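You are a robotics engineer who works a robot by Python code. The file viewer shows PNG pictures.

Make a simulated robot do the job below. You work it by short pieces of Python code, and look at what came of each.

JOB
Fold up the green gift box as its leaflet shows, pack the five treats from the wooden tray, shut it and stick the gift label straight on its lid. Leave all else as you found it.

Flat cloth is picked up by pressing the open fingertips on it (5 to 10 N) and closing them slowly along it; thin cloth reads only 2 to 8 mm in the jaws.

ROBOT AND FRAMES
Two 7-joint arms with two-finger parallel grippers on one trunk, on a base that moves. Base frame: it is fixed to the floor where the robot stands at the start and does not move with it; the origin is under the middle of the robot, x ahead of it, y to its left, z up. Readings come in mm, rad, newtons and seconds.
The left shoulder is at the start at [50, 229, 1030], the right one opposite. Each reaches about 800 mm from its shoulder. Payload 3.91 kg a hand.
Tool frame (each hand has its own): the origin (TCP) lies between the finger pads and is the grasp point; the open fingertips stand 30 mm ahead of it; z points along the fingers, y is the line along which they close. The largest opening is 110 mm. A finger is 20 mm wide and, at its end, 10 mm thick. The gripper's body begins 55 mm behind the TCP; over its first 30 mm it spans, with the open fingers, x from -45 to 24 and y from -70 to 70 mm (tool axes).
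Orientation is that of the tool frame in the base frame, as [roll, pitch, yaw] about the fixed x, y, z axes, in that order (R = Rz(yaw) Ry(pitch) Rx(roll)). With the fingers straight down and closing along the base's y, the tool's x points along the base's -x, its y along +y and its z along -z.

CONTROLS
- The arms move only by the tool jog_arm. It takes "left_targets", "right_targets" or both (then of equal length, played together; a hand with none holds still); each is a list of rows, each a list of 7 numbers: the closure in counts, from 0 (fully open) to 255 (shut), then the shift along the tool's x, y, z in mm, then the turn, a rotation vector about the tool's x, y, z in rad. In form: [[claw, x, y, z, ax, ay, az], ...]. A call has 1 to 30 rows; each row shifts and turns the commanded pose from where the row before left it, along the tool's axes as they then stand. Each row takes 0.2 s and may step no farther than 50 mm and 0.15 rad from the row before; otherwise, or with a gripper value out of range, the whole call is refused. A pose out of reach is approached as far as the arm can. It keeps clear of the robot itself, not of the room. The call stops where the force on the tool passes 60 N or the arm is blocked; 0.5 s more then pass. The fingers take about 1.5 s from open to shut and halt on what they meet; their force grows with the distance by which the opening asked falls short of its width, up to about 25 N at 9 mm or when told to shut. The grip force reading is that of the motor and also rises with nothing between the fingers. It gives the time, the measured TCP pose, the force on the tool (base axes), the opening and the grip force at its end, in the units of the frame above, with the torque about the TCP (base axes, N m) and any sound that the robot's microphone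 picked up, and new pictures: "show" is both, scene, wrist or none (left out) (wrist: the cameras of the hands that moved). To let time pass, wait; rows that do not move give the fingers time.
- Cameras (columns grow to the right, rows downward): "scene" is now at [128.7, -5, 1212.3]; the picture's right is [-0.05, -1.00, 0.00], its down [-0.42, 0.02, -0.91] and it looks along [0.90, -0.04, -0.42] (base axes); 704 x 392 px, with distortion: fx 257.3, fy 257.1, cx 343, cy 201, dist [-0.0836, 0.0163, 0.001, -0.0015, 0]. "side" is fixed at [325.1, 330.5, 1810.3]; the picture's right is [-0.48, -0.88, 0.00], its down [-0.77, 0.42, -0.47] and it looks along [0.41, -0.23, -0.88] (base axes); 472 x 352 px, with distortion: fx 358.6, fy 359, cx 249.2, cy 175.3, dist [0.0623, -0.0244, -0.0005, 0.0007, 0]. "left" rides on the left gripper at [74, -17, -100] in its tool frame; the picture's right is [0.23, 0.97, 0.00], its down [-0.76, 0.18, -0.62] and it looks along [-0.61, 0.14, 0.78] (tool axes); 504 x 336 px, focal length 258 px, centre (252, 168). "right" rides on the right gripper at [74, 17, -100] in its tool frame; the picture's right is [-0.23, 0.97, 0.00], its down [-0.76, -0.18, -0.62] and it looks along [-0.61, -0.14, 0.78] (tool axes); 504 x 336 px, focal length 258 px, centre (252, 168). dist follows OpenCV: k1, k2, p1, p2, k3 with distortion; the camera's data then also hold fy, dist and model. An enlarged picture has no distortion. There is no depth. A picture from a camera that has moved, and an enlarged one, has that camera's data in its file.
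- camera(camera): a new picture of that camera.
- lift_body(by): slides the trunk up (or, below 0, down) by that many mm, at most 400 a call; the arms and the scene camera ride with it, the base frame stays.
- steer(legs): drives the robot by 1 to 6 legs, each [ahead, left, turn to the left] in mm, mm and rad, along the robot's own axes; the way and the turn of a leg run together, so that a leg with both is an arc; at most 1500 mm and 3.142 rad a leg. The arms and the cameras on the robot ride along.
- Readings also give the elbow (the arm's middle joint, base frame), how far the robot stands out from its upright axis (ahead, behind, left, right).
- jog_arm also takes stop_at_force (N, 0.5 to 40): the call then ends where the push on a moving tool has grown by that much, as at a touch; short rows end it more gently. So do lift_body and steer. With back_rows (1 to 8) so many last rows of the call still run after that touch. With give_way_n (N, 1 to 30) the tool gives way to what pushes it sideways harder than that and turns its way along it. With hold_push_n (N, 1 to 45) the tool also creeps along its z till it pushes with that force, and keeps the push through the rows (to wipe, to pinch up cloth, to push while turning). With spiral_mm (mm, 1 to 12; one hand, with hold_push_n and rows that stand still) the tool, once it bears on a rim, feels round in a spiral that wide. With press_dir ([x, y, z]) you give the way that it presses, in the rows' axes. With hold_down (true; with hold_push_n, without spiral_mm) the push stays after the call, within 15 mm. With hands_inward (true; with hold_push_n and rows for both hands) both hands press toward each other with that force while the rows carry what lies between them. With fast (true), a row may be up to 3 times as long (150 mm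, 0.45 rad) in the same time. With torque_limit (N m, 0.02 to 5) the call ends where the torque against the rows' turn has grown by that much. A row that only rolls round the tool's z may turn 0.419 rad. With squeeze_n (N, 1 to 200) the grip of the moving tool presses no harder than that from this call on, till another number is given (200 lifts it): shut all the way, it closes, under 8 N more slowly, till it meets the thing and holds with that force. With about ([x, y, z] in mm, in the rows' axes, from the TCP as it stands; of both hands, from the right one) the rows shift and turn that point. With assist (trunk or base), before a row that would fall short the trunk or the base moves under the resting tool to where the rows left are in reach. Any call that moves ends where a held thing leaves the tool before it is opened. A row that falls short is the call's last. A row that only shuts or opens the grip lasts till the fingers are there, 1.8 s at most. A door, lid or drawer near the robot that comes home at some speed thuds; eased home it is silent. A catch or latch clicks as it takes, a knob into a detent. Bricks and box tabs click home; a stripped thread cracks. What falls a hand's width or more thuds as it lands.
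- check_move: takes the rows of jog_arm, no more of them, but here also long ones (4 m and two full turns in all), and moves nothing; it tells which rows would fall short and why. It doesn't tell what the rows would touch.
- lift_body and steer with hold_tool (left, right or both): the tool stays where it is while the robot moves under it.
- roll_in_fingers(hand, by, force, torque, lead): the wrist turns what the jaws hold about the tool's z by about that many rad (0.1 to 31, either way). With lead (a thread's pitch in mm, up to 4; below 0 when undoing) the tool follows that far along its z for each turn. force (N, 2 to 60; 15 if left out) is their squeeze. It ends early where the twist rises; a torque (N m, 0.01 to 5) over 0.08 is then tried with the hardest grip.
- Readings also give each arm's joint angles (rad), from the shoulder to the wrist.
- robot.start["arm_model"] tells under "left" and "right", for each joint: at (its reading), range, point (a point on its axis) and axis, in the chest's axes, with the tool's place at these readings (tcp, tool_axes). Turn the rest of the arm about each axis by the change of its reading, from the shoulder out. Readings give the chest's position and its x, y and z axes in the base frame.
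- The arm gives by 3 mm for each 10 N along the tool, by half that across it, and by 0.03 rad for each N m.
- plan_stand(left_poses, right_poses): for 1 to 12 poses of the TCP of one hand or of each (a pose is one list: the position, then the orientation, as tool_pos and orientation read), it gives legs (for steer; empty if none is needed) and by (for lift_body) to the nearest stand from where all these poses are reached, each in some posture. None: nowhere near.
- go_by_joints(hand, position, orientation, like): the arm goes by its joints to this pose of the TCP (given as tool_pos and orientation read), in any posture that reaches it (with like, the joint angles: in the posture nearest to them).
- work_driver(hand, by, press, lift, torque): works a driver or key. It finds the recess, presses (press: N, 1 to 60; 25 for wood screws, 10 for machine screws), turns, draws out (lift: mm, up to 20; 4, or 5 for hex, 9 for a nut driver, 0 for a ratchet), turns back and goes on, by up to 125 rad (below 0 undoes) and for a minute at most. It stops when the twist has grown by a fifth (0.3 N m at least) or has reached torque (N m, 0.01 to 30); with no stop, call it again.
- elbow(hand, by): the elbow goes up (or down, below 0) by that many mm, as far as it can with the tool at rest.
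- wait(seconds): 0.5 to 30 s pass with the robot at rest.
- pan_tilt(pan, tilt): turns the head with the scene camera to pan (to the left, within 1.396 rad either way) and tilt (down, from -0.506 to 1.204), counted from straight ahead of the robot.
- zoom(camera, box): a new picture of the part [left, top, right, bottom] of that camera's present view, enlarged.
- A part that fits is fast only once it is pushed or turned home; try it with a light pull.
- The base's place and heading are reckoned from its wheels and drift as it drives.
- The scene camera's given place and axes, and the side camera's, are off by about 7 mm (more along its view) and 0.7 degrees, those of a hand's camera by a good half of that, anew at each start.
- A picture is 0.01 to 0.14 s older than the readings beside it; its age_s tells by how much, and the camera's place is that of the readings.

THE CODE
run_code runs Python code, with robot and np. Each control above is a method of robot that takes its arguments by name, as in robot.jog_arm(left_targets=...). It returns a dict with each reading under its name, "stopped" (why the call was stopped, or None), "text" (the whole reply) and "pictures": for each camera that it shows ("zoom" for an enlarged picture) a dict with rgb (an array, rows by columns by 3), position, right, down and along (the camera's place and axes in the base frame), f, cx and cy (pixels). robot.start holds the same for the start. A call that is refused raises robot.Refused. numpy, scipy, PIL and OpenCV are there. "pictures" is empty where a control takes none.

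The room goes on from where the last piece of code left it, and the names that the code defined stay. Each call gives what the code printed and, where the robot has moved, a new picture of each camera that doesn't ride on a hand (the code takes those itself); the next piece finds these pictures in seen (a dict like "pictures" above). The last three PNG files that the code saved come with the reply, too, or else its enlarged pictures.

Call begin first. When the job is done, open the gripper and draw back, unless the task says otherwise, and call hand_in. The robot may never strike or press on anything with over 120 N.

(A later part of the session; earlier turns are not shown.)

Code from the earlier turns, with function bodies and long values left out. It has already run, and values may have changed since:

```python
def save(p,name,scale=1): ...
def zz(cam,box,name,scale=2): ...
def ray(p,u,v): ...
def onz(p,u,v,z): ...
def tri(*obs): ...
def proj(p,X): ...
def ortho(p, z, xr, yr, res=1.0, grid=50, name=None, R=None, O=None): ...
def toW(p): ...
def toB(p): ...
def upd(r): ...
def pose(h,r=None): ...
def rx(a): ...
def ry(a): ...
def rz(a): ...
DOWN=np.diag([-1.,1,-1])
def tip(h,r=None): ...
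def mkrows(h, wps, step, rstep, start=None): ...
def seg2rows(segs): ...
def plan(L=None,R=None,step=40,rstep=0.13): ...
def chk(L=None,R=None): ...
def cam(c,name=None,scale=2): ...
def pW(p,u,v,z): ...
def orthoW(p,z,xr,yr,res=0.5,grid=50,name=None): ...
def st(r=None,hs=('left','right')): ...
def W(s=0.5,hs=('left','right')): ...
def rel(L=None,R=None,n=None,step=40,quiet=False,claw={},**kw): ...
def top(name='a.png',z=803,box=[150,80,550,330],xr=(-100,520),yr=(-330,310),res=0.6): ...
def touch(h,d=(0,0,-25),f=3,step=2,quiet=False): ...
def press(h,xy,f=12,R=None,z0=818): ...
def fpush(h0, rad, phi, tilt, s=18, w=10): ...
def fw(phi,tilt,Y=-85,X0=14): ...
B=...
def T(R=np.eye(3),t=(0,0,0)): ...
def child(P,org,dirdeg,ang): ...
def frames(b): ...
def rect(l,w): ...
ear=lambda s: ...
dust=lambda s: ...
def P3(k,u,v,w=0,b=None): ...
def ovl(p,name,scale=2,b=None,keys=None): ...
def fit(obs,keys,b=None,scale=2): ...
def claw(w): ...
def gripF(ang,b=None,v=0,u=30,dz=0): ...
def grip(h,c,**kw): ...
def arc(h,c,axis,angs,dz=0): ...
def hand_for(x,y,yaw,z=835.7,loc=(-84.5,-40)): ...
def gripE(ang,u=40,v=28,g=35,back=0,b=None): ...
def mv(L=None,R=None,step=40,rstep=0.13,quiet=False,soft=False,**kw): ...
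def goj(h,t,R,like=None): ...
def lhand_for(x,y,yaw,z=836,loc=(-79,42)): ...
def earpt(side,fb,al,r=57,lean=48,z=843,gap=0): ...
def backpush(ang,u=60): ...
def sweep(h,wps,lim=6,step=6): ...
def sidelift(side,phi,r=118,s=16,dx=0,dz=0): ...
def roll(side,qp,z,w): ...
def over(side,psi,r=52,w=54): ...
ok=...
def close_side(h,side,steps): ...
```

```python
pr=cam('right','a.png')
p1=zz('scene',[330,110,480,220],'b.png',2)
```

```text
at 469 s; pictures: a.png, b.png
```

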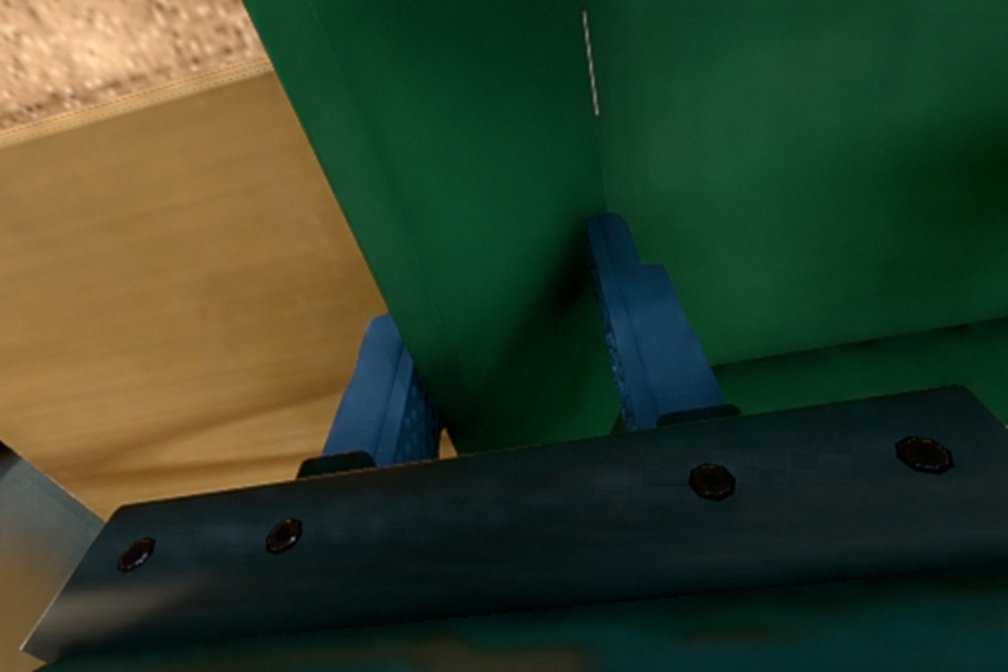

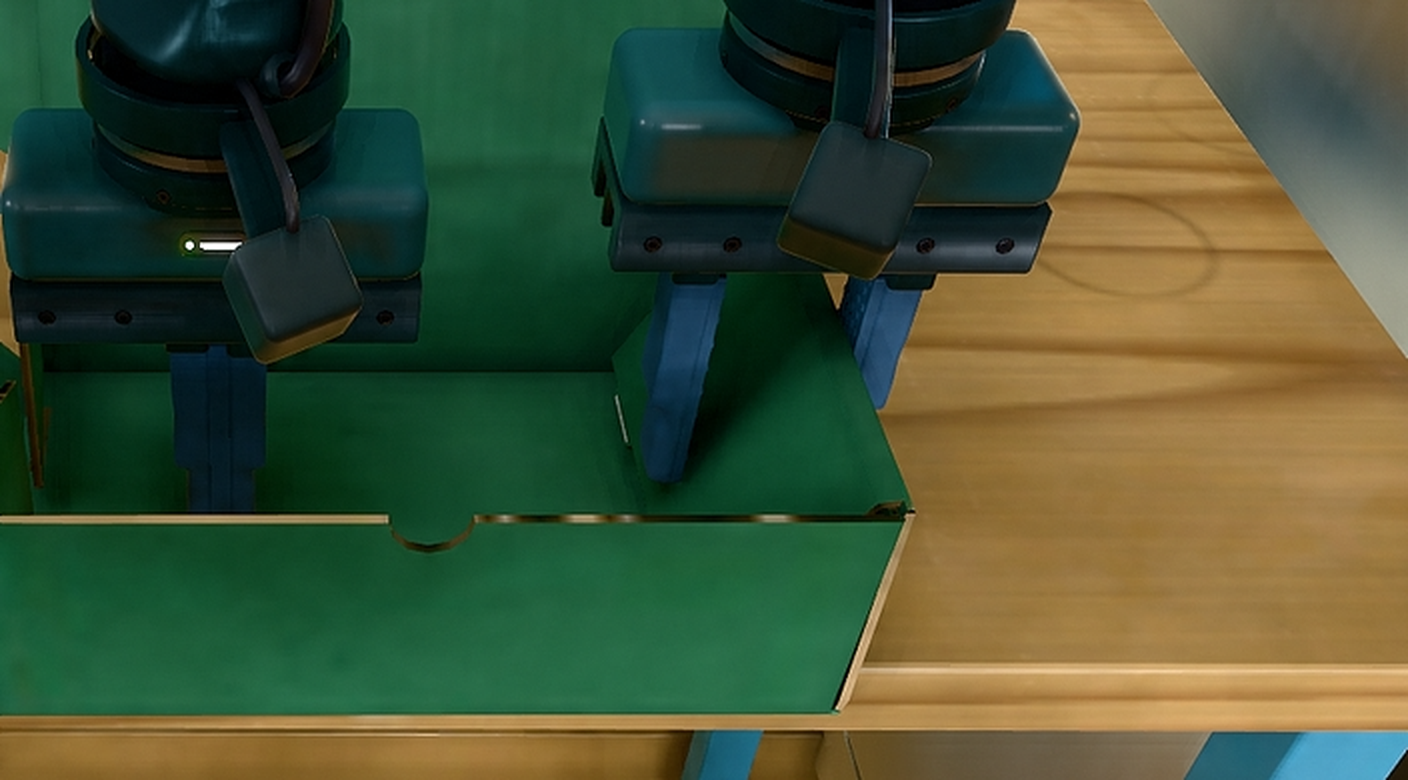

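```python
def close_side(h,side,steps):
    for qp,z,w in steps:
        r=mv(**{h[0].upper():[roll(side,qp,z,w)]},step=3,quiet=True,soft=True); st(r,[h]); print('   grip',r[h+'_grasp_force'])
        if np.linalg.norm(r[h+'_contact_force'])>14: return False
    return True
ok=close_side('right','R',[(28,824,32),(22,821,26),(17,819,21),(12.5,818,16)])
pr=cam('right','a.png')
p1=zz('scene',[330,110,480,220],'b.png',2)
```

```text
R tip [  56.5 -149.4  825.3] z [0.0, -0.0, -1.0] x [-1.0, 0.01, -0.0] F [1.5 1.2 2.1] w 32.4
   grip 0.5
R tip [  57.1 -150.9  824.8] z [0.0, 0.0, -1.0] x [-1.0, 0.0, -0.0] F [-0.2  2.6  8.1] w 27.4
   grip 4.0
R tip [  57.8 -151.6  824.3] z [-0.0, 0.02, -1.0] x [-1.0, -0.0, 0.0] F [ 1.2  7.2 16.1] w 25.8
   grip 12.7
at 471 s; pictures: scene, side, a.png, b.png
```

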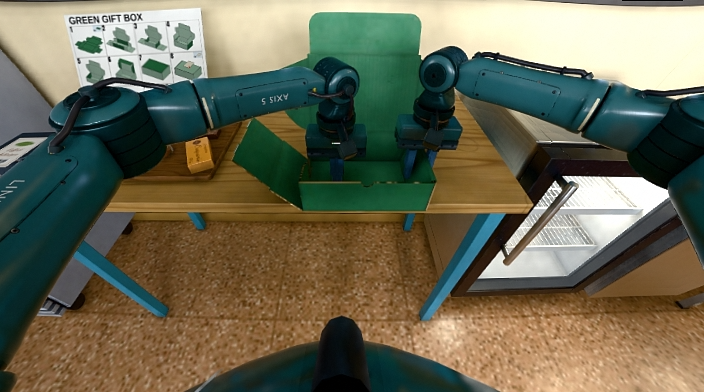

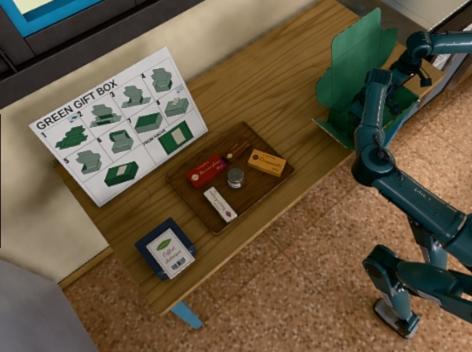

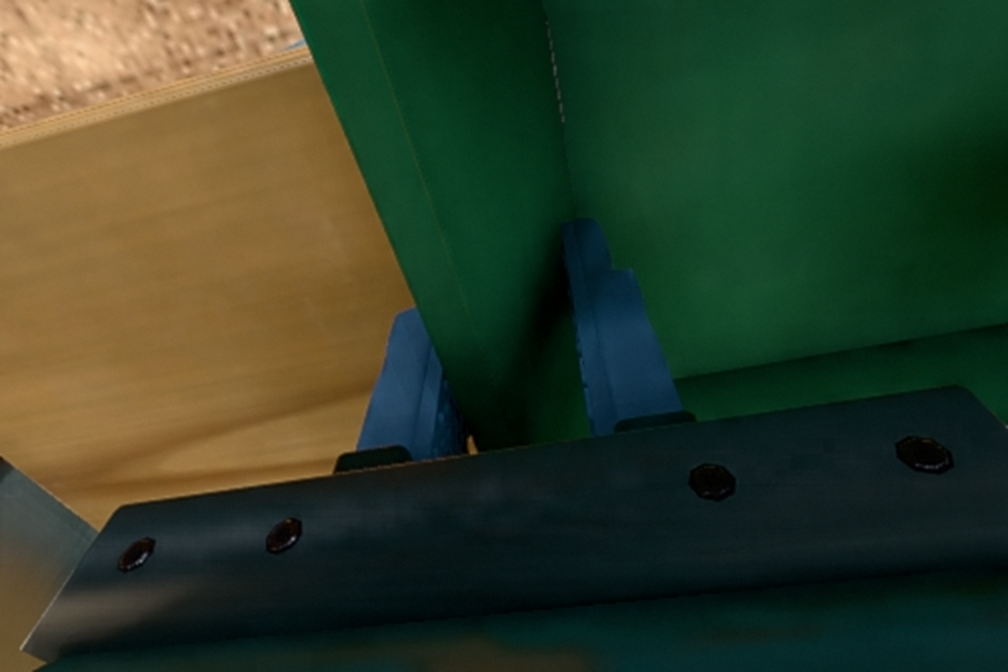

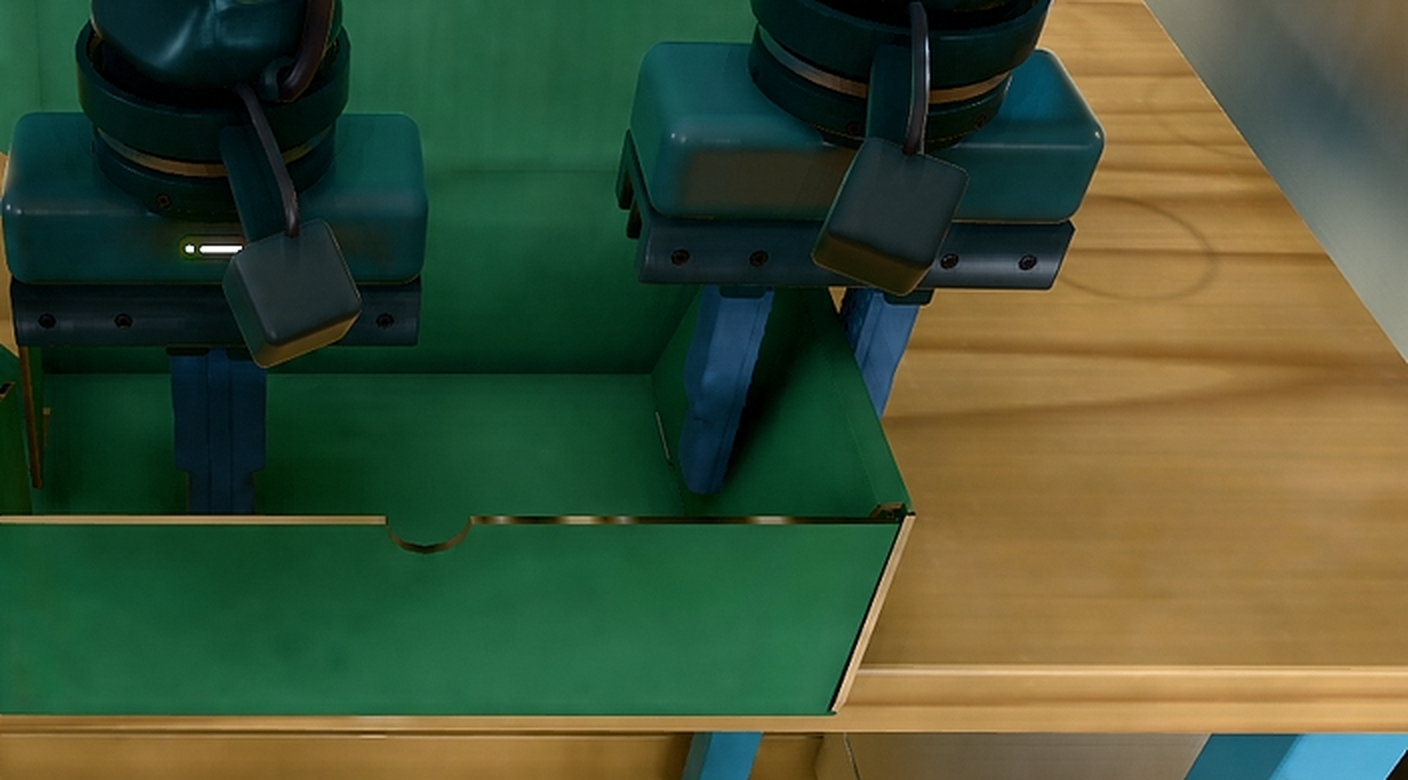

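```python
for i in range(4):
    r=rel(R=[0,0,2]); print('   grip',r['right_grasp_force'])
pr=cam('right','a.png')
```

```text
R tip [  57.7 -151.7  824.3] z [-0.0, 0.02, -1.0] x [-1.0, -0.0, 0.0] F [ 2.   6.8 13.2] w 25.6
   grip 12.5
R tip [  56.4 -153.2  824.4] z [0.0, 0.02, -1.0] x [-1.0, 0.0, 0.0] F [1.7 6.  8.6] w 25.8
   grip 12.6
R tip [  56.4 -153.2  824.4] z [0.0, 0.02, -1.0] x [-1.0, 0.0, 0.0] F [-1.2  4.5  6.3] w 25.6
   grip 12.3
R tip [  56.9 -153.8  824.1] z [0.0, 0.02, -1.0] x [-1.0, 0.0, 0.0] F [0.3 3.2 2.9] w 25.6
   grip 12.3
at 473 s; pictures: scene, side, a.png
```

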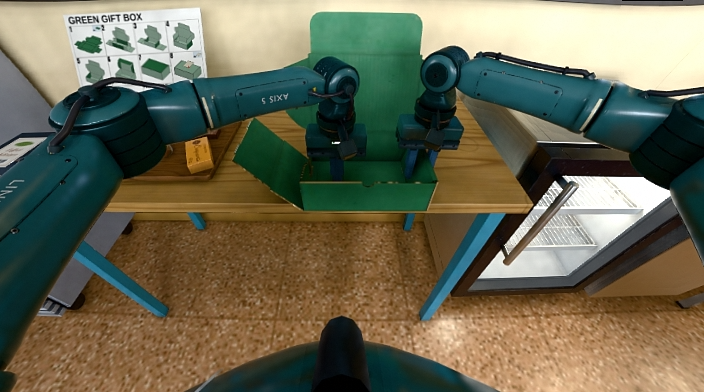

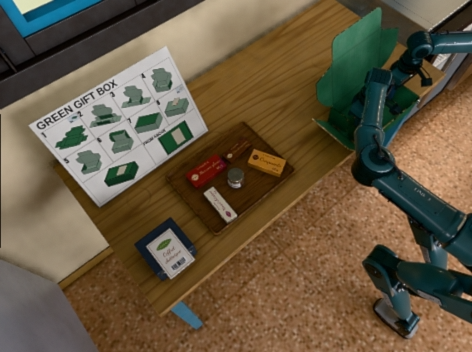

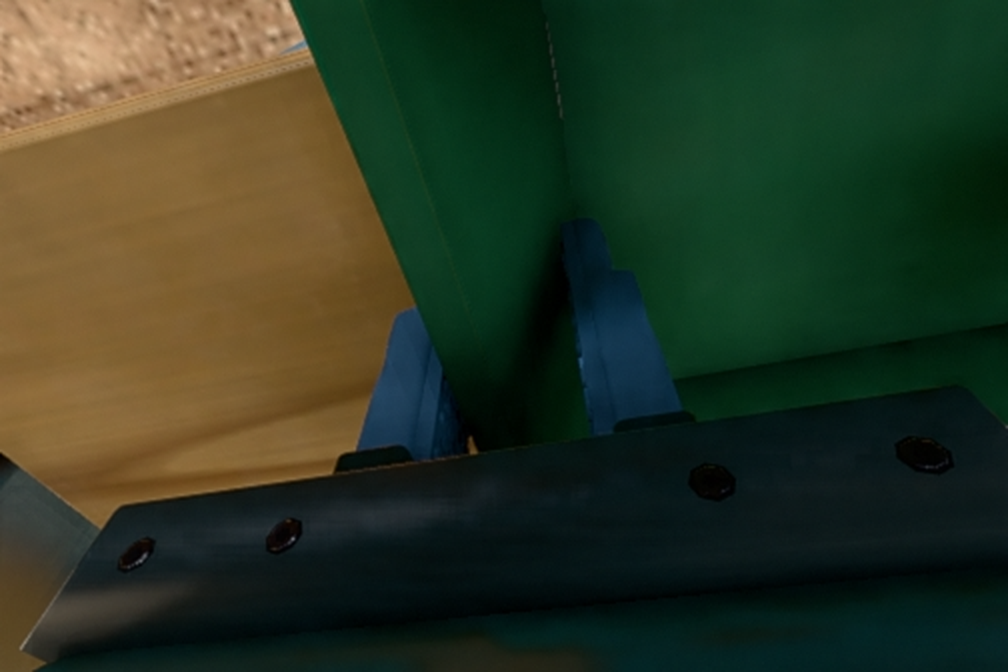

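```python
r=rel(R=[0,0,2.5]); 
for w in (17,12):
    r=rel(R=[0,-1,0.3],n=3,claw={'right':claw(w)}); print('   grip',r['right_grasp_force'])
W(1)
pr=cam('right','a.png')
p1=zz('scene',[370,130,460,220],'b.png',2)
```

```text
R tip [  57.1 -155.9  824. ] z [-0.0, 0.01, -1.0] x [-1.0, 0.0, 0.0] F [0.1 2.9 1.6] w 25.6
R tip [  56.4 -156.6  826.3] z [-0.0, 0.02, -1.0] x [-1.0, 0.0, 0.0] F [-0.9  1.3  0.7] w 24.1
   grip 20.5
R tip [  56.5 -158.   825.8] z [-0.0, 0.02, -1.0] x [-1.0, 0.0, 0.0] F [-0.1  2.1  1. ] w 22.8
   grip 22.8
L tip [ 57.6  13.8 803.2] z [0.0, -0.0, -1.0] x [-1.0, -0.0, -0.0] F [-0.1 -1.2  3.8] w 0.0
R tip [  56.4 -158.1  826.2] z [-0.0, 0.02, -1.0] x [-1.0, 0.0, 0.0] F [0.1 2.7 1.3] w 22.4
at 476 s; pictures: scene, side, a.png, b.png
```

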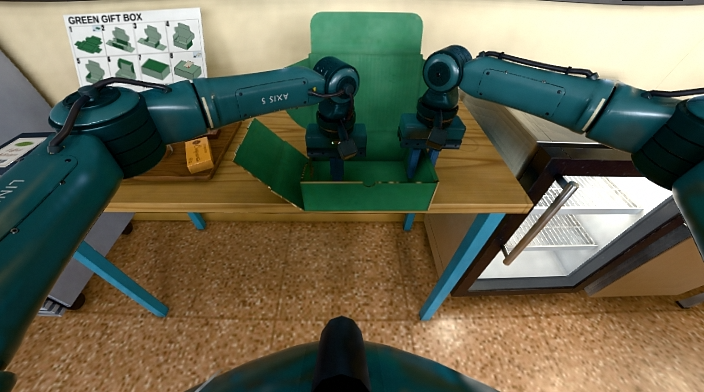

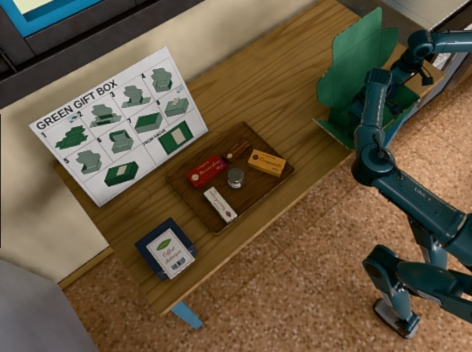

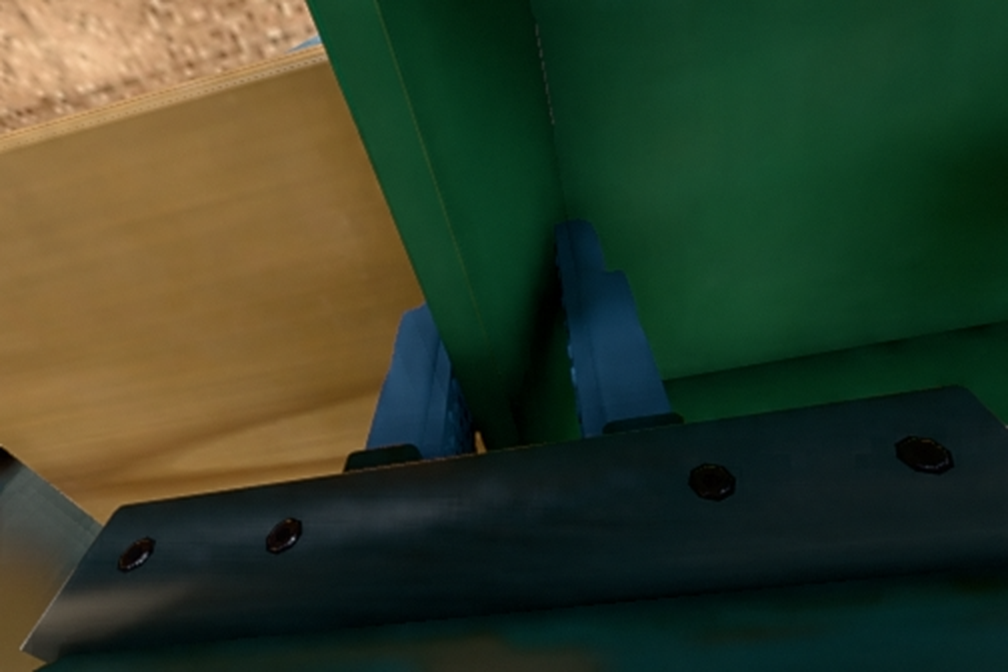

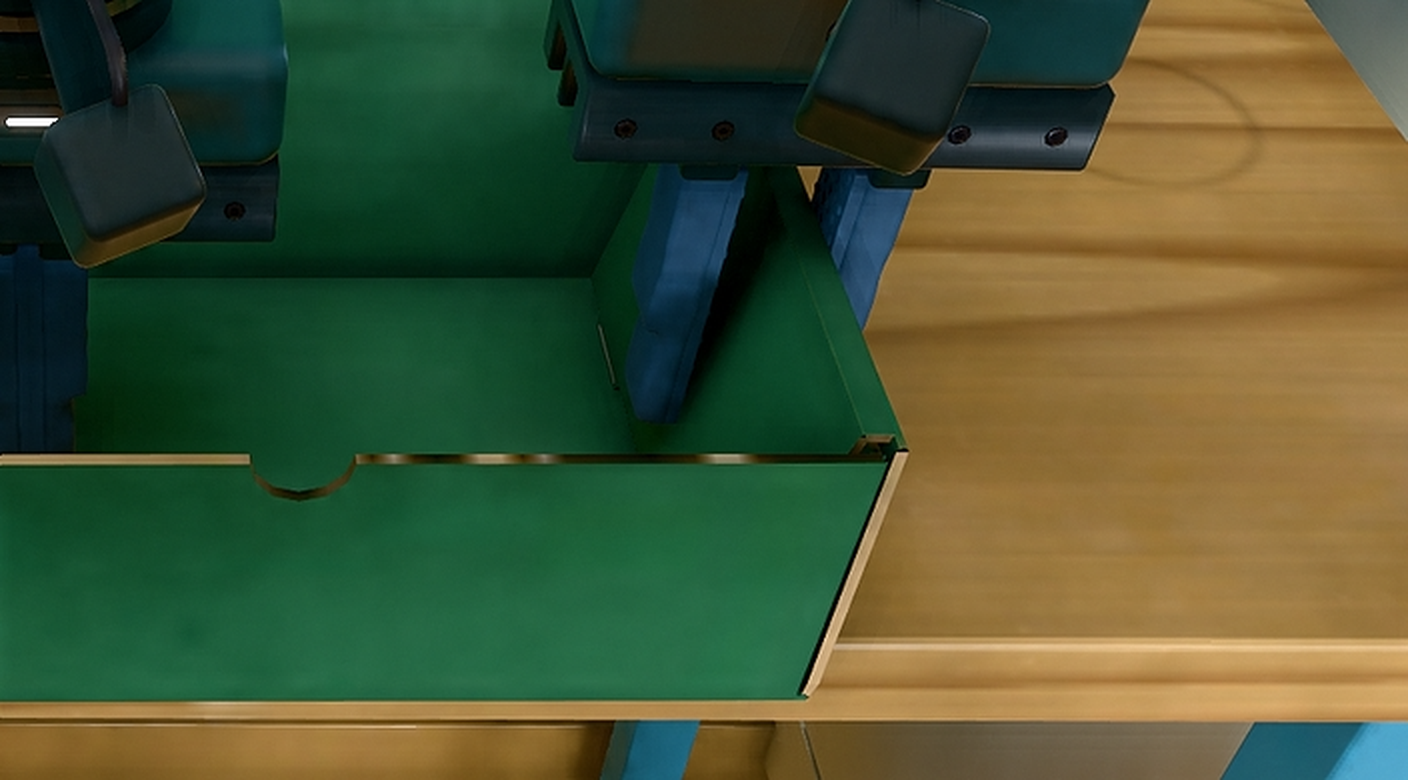

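```python
rel(L=[0,0,-4.5]); B['y']=-43.5
ok=close_side('right','R',[(20,826,27),(20,826,32),(20,824,38),(18,820,38)]); st()
pr=cam('right','a.png')
p1=zz('scene',[370,130,460,220],'b.png',2)
```

```text
L tip [ 57.5  13.8 803. ] z [0.0, -0.0, -1.0] x [-1.0, -0.0, -0.0] F [-1.1  0.5 11.9] w 0.0
R tip [  55.4 -158.9  824.9] z [-0.0, -0.02, -1.0] x [-1.0, 0.01, 0.0] F [-0.8  0.5  0.4] w 27.2
   grip 0.0
R tip [  55.7 -163.6  825.2] z [0.0, -0.0, -1.0] x [-1.0, -0.0, 0.0] F [ 0.7  2.3 -0.4] w 32.6
   grip 1.1
R tip [  57.5 -164.3  826.6] z [0.0, -0.0, -1.0] x [-1.0, 0.01, -0.0] F [-0.5  1.1 -0.6] w 37.7
   grip 0.4
R tip [  57.2 -164.7  821. ] z [0.0, 0.01, -1.0] x [-1.0, 0.01, 0.0] F [0.4 4.7 4.6] w 38.5
   grip 2.5
L tip [ 57.6  13.7 802.9] z [0.01, -0.0, -1.0] x [-1.0, -0.0, -0.0] F [-0.9 -0.2 10.7] w 0.0
R tip [  57.2 -164.7  821. ] z [0.0, 0.01, -1.0] x [-1.0, 0.01, 0.0] F [0.4 4.7 4.6] w 38.5
at 480 s; pictures: scene, side, a.png, b.png
```

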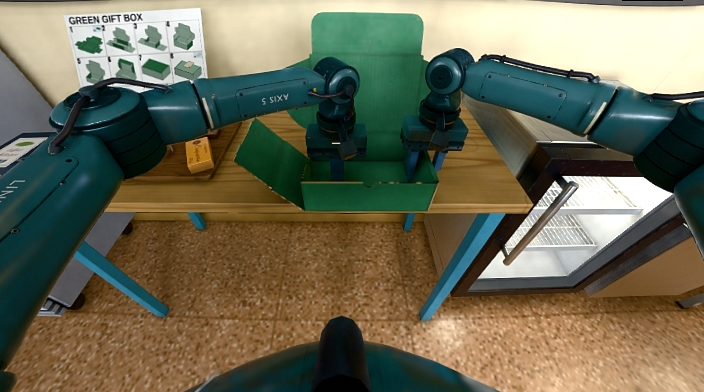

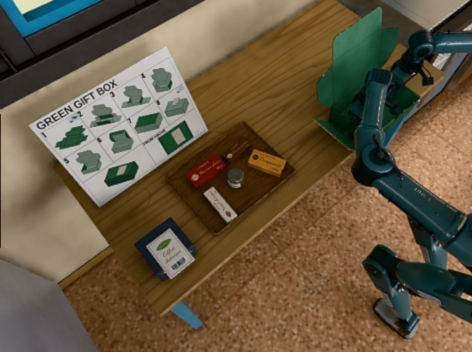

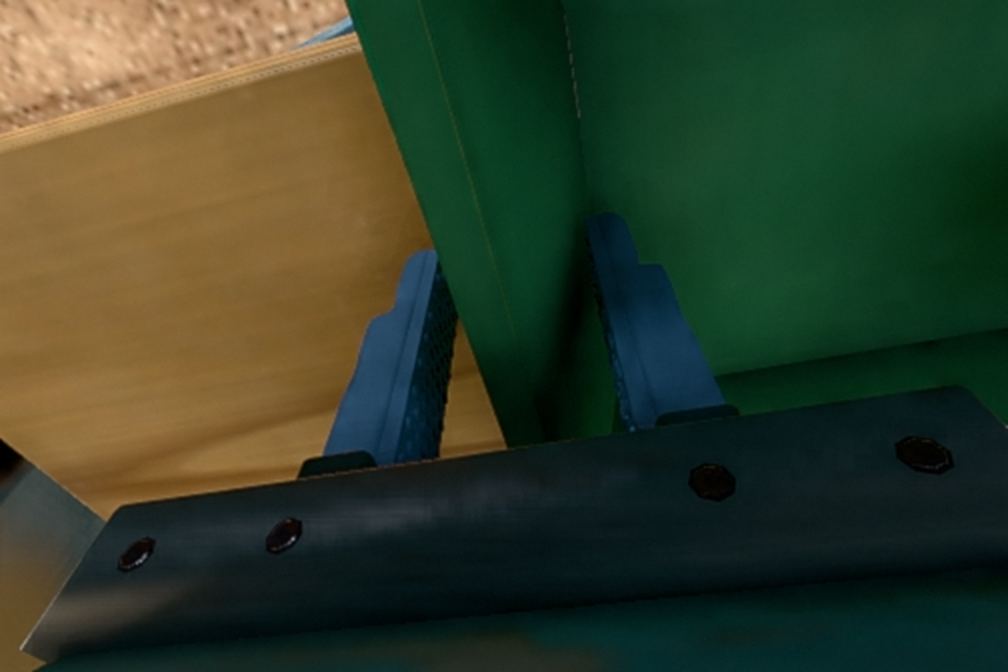

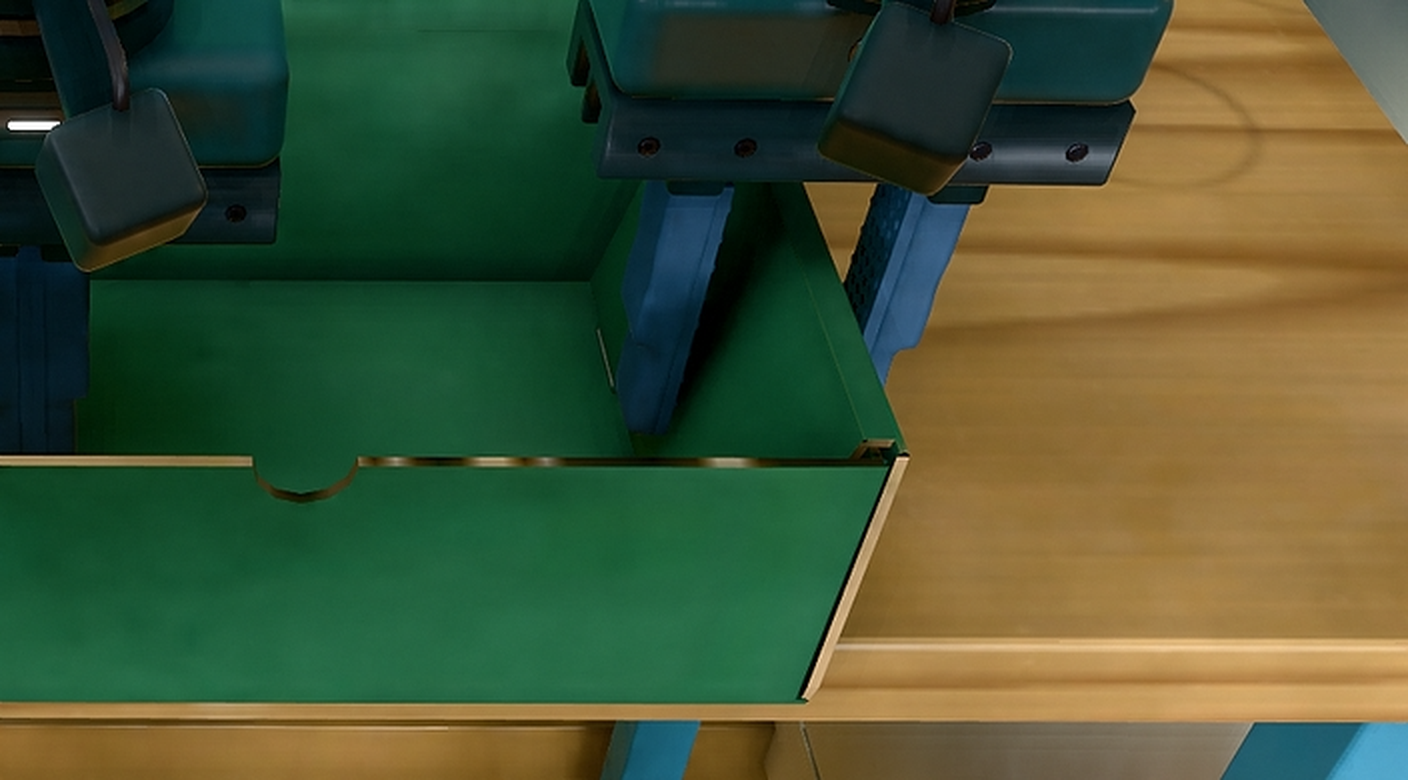

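```python
def px(p,u,v,z,s=2): return pW(p,(u+0.5)/s-0.5,(v+0.5)/s-0.5,z)
print('inner foot back',px(p1,592,280,803),'tab',px(p1,598,330,803),px(p1,612,388,803))
print('outer bottom front',px(p1,812,697,801),'outer top',px(p1,902,456,881.5),'strip inner top',px(p1,865,440,884.5),px(p1,895,440,884.5))
pz=zz('scene',[410,160,450,200],'a.png',2)
pz2=zz('right',[230,0,350,120],'b.png',2)
pz3=zz('side',[370,60,450,140],'c.png',2)
```

```text
inner foot back [ 136.7 -139.9  803. ] tab [ 114.  -137.9  803. ] [  89.1 -137.6  803. ]
outer bottom front [ -20.6 -166.2  801. ] outer top [ -27.  -163.7  881.5] strip inner top [ -25.5 -155.8  884.5] [ -25.4 -161.9  884.5]
at 480 s; pictures: a.png, b.png, c.png
```

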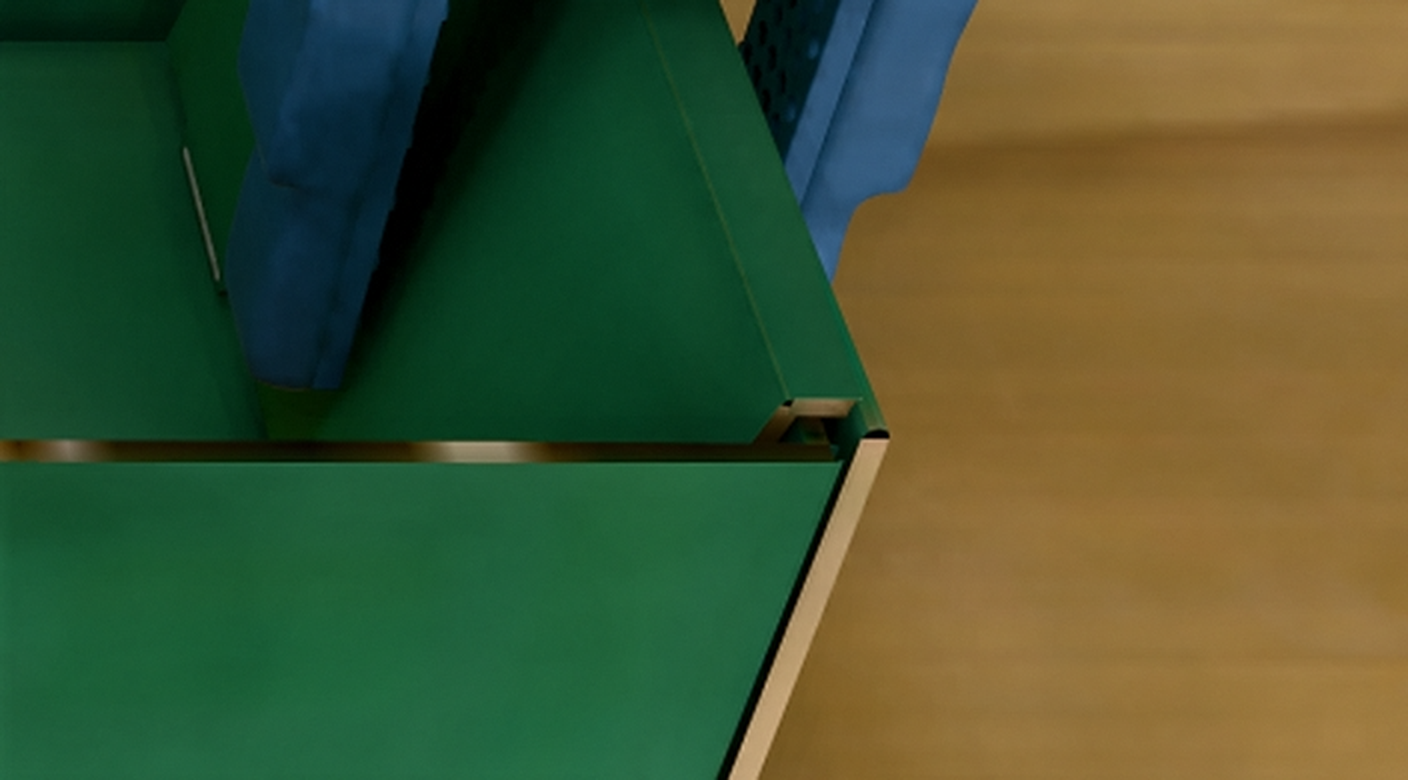

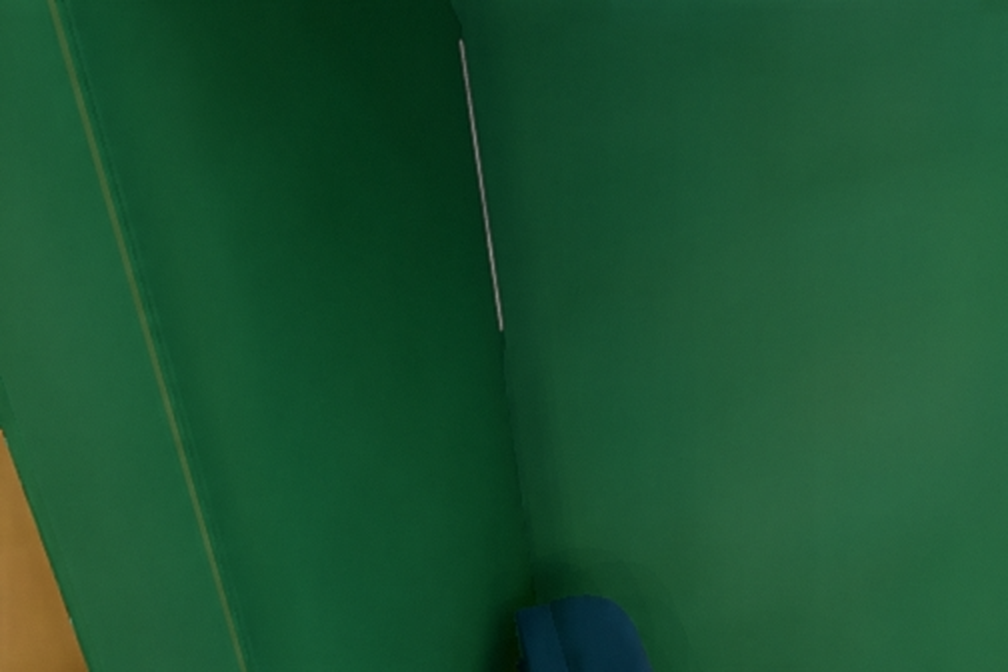

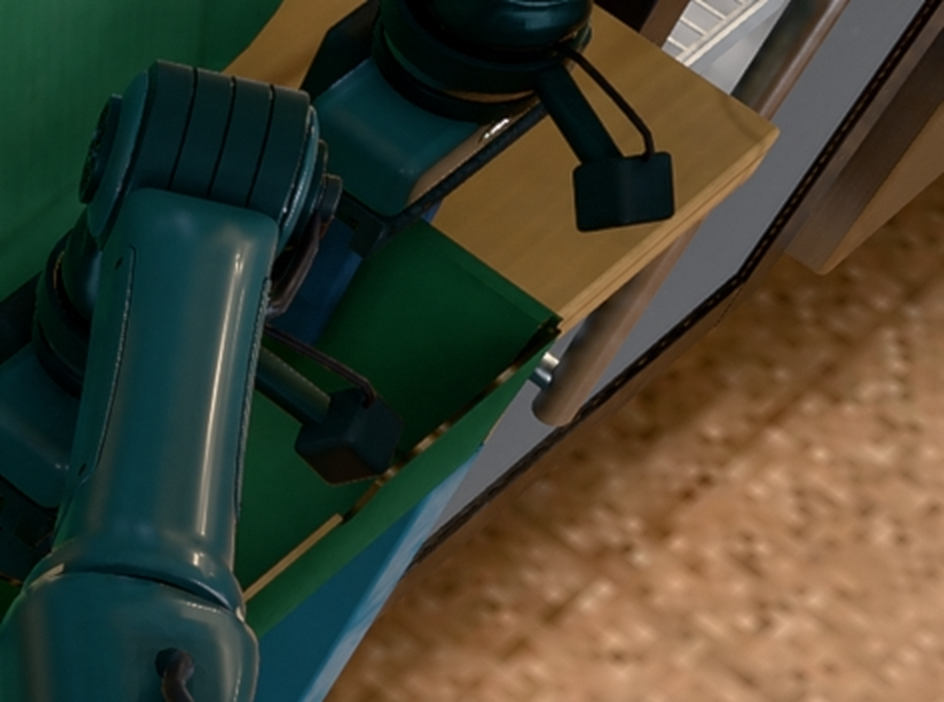

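```python
ok=close_side('right','R',[(28,822,38),(28,808,38)])
pz2=zz('right',[230,0,350,120],'a.png',2)
ok=close_side('right','R',[(25,808,29)])
for w in (22,16,8):
    r=rel(R=[0,-1,0.2],n=3,claw={'right':claw(w)}); print('   grip',r['right_grasp_force'])
W(1.5)
pz2=zz('right',[230,0,350,120],'b.png',2)
p1=zz('scene',[370,130,460,220],'c.png',2)
```

```text
R tip [  53.7 -158.9  819.4] z [-0.0, -0.01, -1.0] x [-1.0, 0.01, 0.0] F [-0.2  1.2 -0.1] w 37.9
   grip 0.6
R tip [  57.9 -156.9  809.5] z [-0.0, -0.01, -1.0] x [-1.0, 0.01, 0.0] F [0.1 0.5 0.4] w 37.8
   grip 0.4
R tip [  57.2 -154.7  807.7] z [-0.0, 0.01, -1.0] x [-1.0, 0.01, 0.0] F [1.8 4.4 3.5] w 29.5
   grip 1.5
R tip [  57.8 -155.9  807.6] z [0.0, 0.02, -1.0] x [-1.0, 0.0, -0.0] F [1.5 1.3 1.2] w 26.1
   grip 10.1
R tip [  57.3 -156.8  808.4] z [0.0, 0.02, -1.0] x [-1.0, 0.01, 0.0] F [ 0.7 -0.5  2.3] w 22.2
   grip 16.3
R tip [  57.4 -160.   807.6] z [0.0, 0.02, -1.0] x [-1.0, 0.01, 0.0] F [ 1.4 -2.6  1.3] w 17.2
   grip 17.4
L tip [ 57.5  13.8 802.9] z [0.0, -0.0, -1.0] x [-1.0, -0.0, -0.0] F [-0.6  0.2 11.3] w 0.0
R tip [  57.5 -160.4  807.6] z [0.0, 0.02, -1.0] x [-1.0, 0.01, 0.0] F [ 1.8 -2.3  1.8] w 16.4
at 487 s; pictures: scene, side, a.png, b.png, c.png
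```

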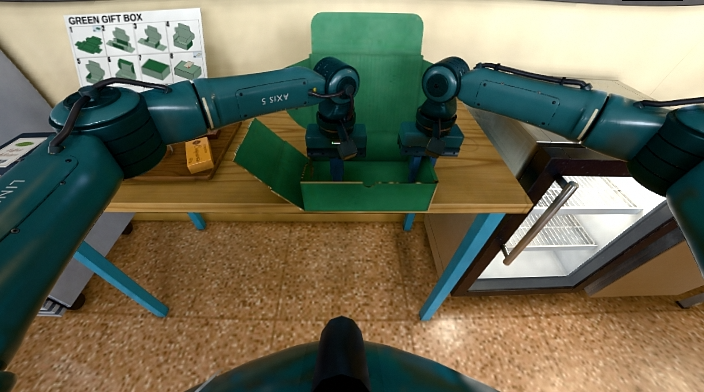

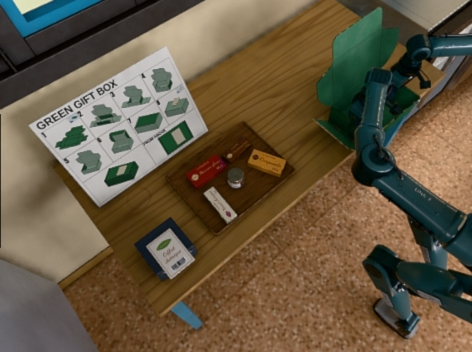

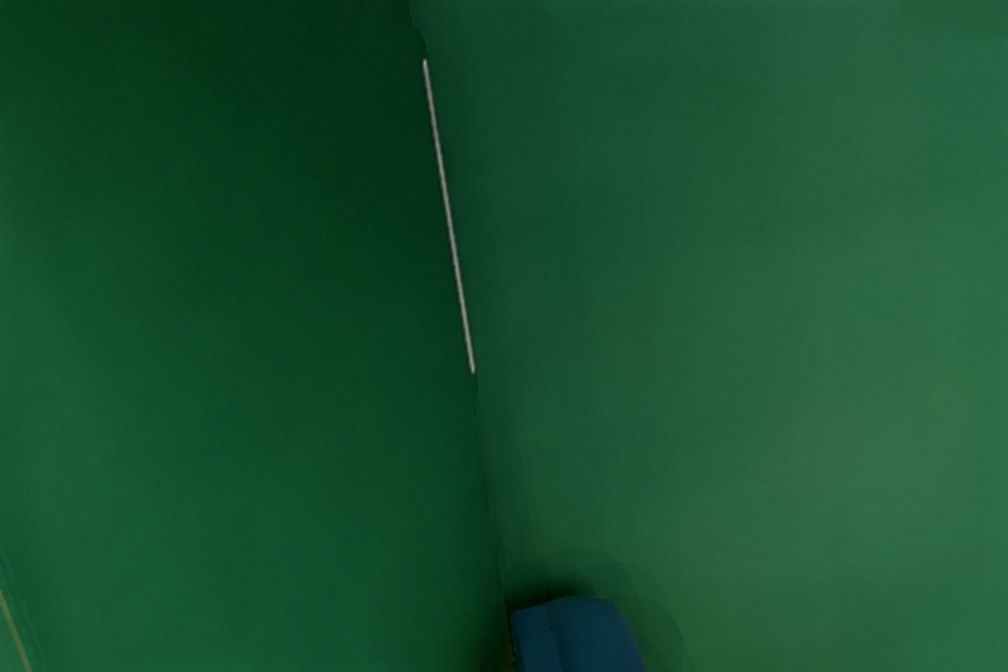

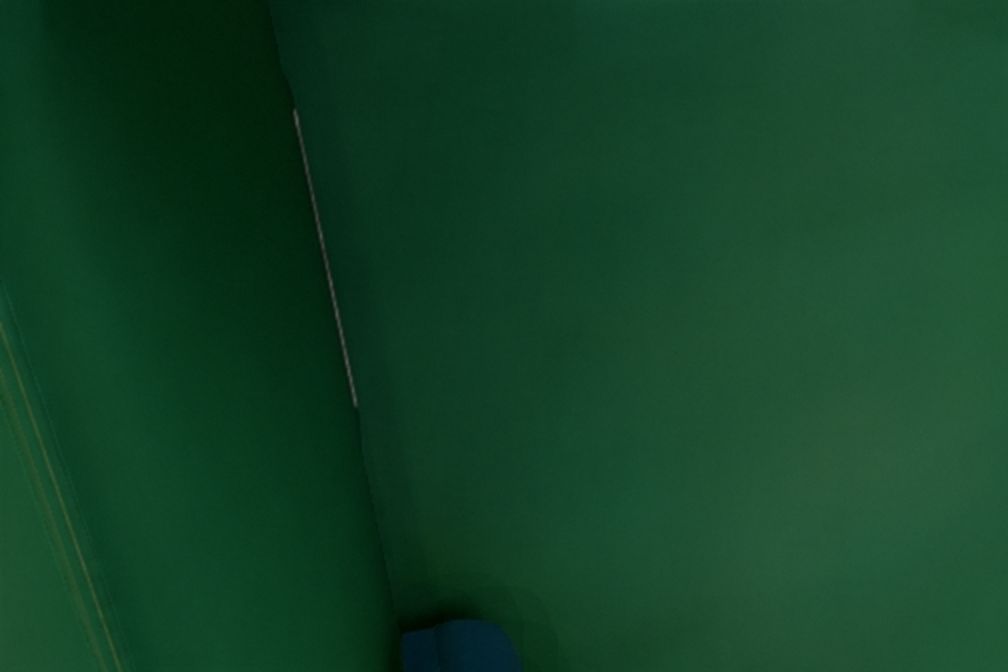

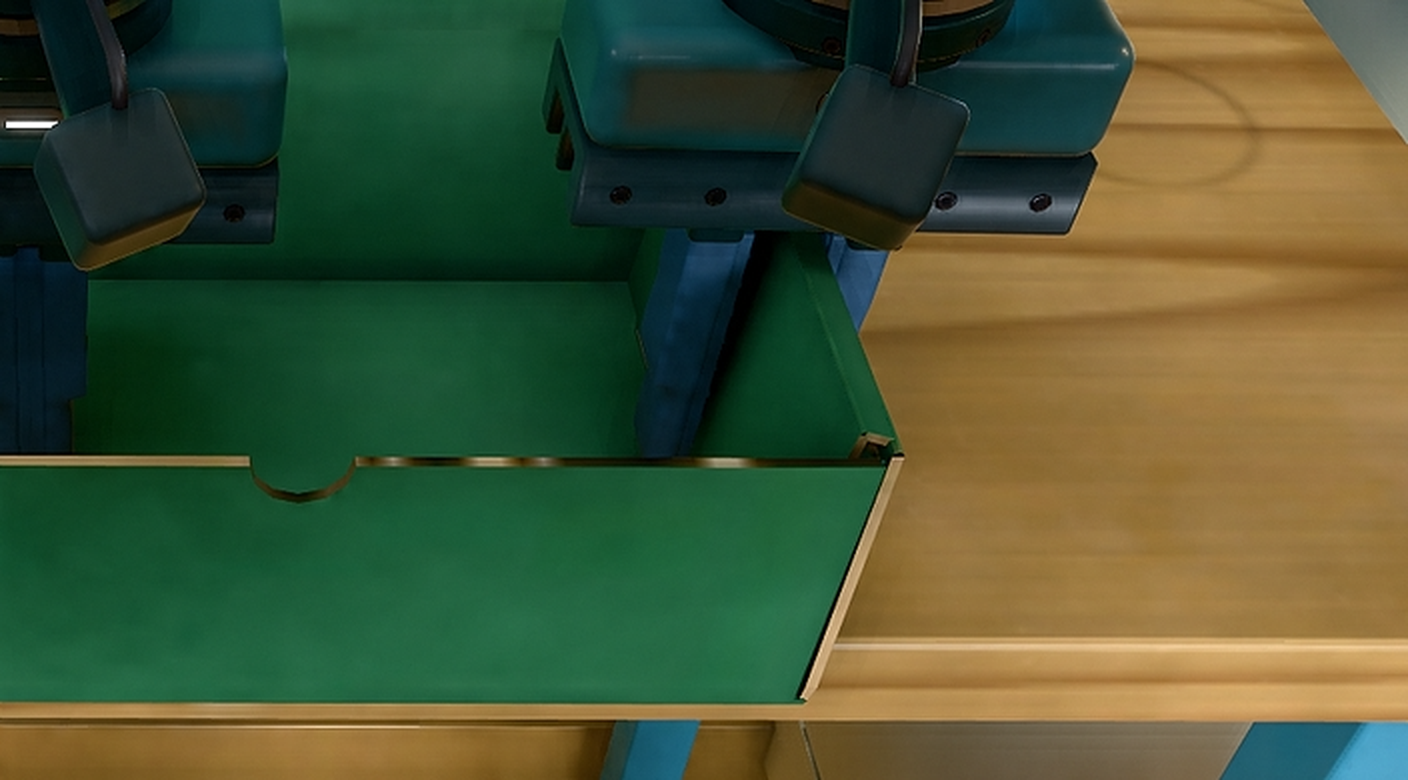

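```python
r=rel(R=[0,-2,0],n=4,claw={'right':255}); print('   grip',r['right_grasp_force'])
r=W(1.5); print(r['right_grasp_force'])
pz2=zz('right',[200,0,320,120],'b.png',2)
p1=zz('scene',[370,130,460,220],'c.png',2)
```

```text
R tip [  56.9 -164.7  808.1] z [-0.0, -0.0, -1.0] x [-1.0, 0.01, 0.0] F [ 0.  -6.4  2.6] w 9.0
   grip 25.1
L tip [ 57.5  14.4 802.9] z [0.0, 0.0, -1.0] x [-1.0, -0.0, -0.0] F [-1.   2.2 10.9] w 0.0
R tip [  56.9 -164.7  808.1] z [-0.0, -0.0, -1.0] x [-1.0, 0.01, 0.0] F [-2.  -6.9  1.8] w 8.9
24.9
at 490 s; pictures: scene, side, b.png, c.png
```

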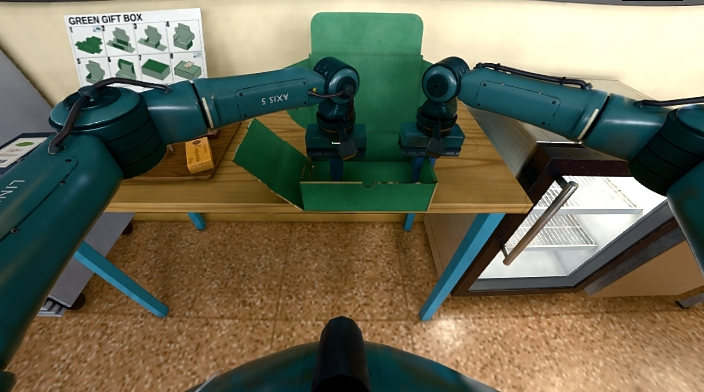

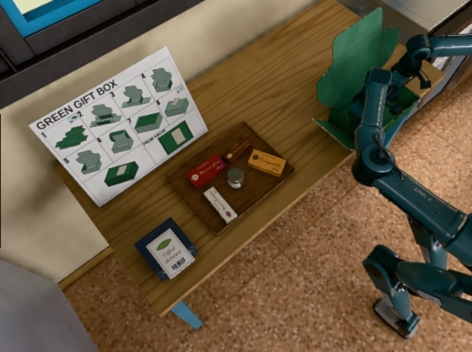

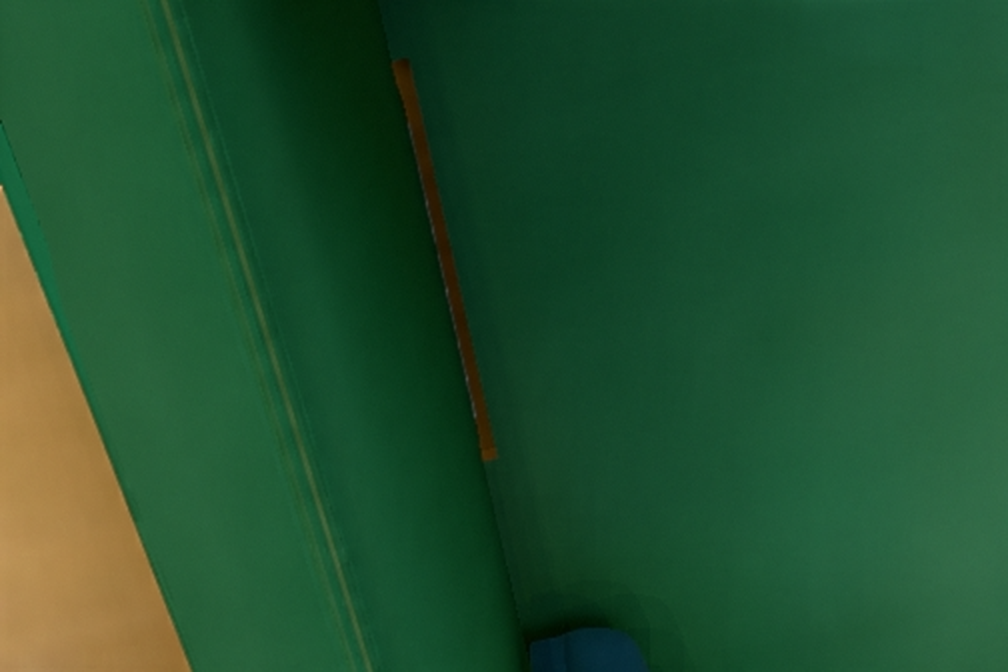

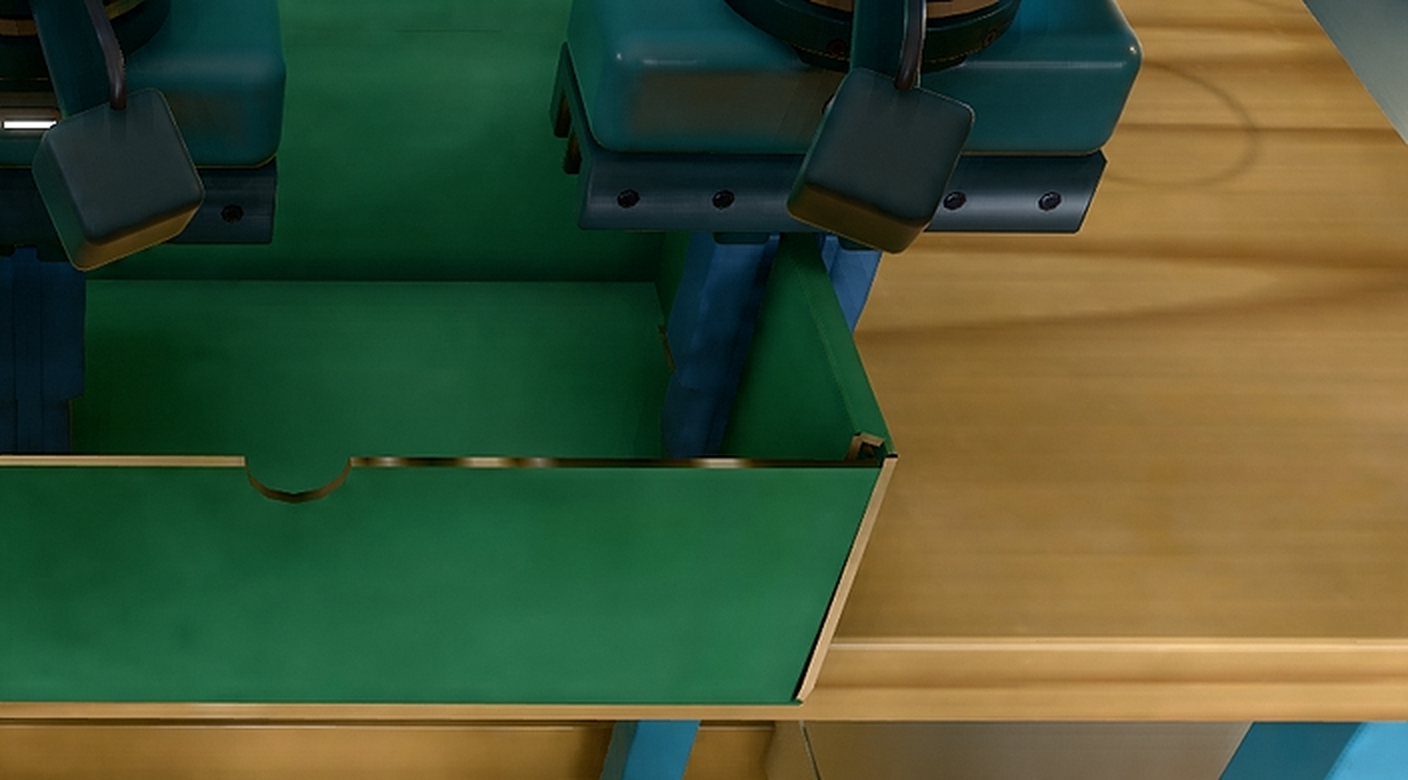

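```python
r=rel(R=[0,-2,0],n=2); 
r=rel(R=[0,0.5,0],n=4,claw={'right':claw(12)}); print('   grip',r['right_grasp_force']); print(r['text'][-300:])
pz2=zz('right',[200,0,320,120],'a.png',2)
r=rel(R=[0,0.5,0],n=4,claw={'right':claw(17)}); print('   grip',r['right_grasp_force'])
pz2=zz('right',[200,0,320,120],'b.png',2)
p1=zz('scene',[410,160,450,200],'c.png',1.5)
```

```text
R tip [  56.9 -164.6  808.1] z [-0.0, 0.0, -1.0] x [-1.0, 0.01, 0.0] F [ 2.9 -2.1  3.7] w 8.9
R tip [  56.1 -162.6  807.1] z [0.0, 0.01, -1.0] x [-1.0, 0.01, -0.0] F [ 0.1 -0.   0.4] w 11.7
  >> ['heard: click, click']
   grip 0.0
l left (down, up): [-249.0, 254.0]
robot x, y, heading: [269.3, -475.8, 0.218]
stands out: [581.0, 295.0, 318.0, 447.0]
chest position: [267.3, -476.2, 1029.3]
chest axes: [[0.9763, 0.2164, 0.0011], [-0.2164, 0.9763, -0.0001], [-0.0011, -0.0001, 1.0]]
head pan, tilt: [0.0, 0.799]
heard: click, click
R tip [  56.8 -162.2  806.6] z [-0.0, 0.01, -1.0] x [-1.0, 0.01, 0.0] F [0.1 0.2 0.4] w 16.7
   grip 0.1
at 494 s; pictures: scene, side, a.png, b.png, c.png
```

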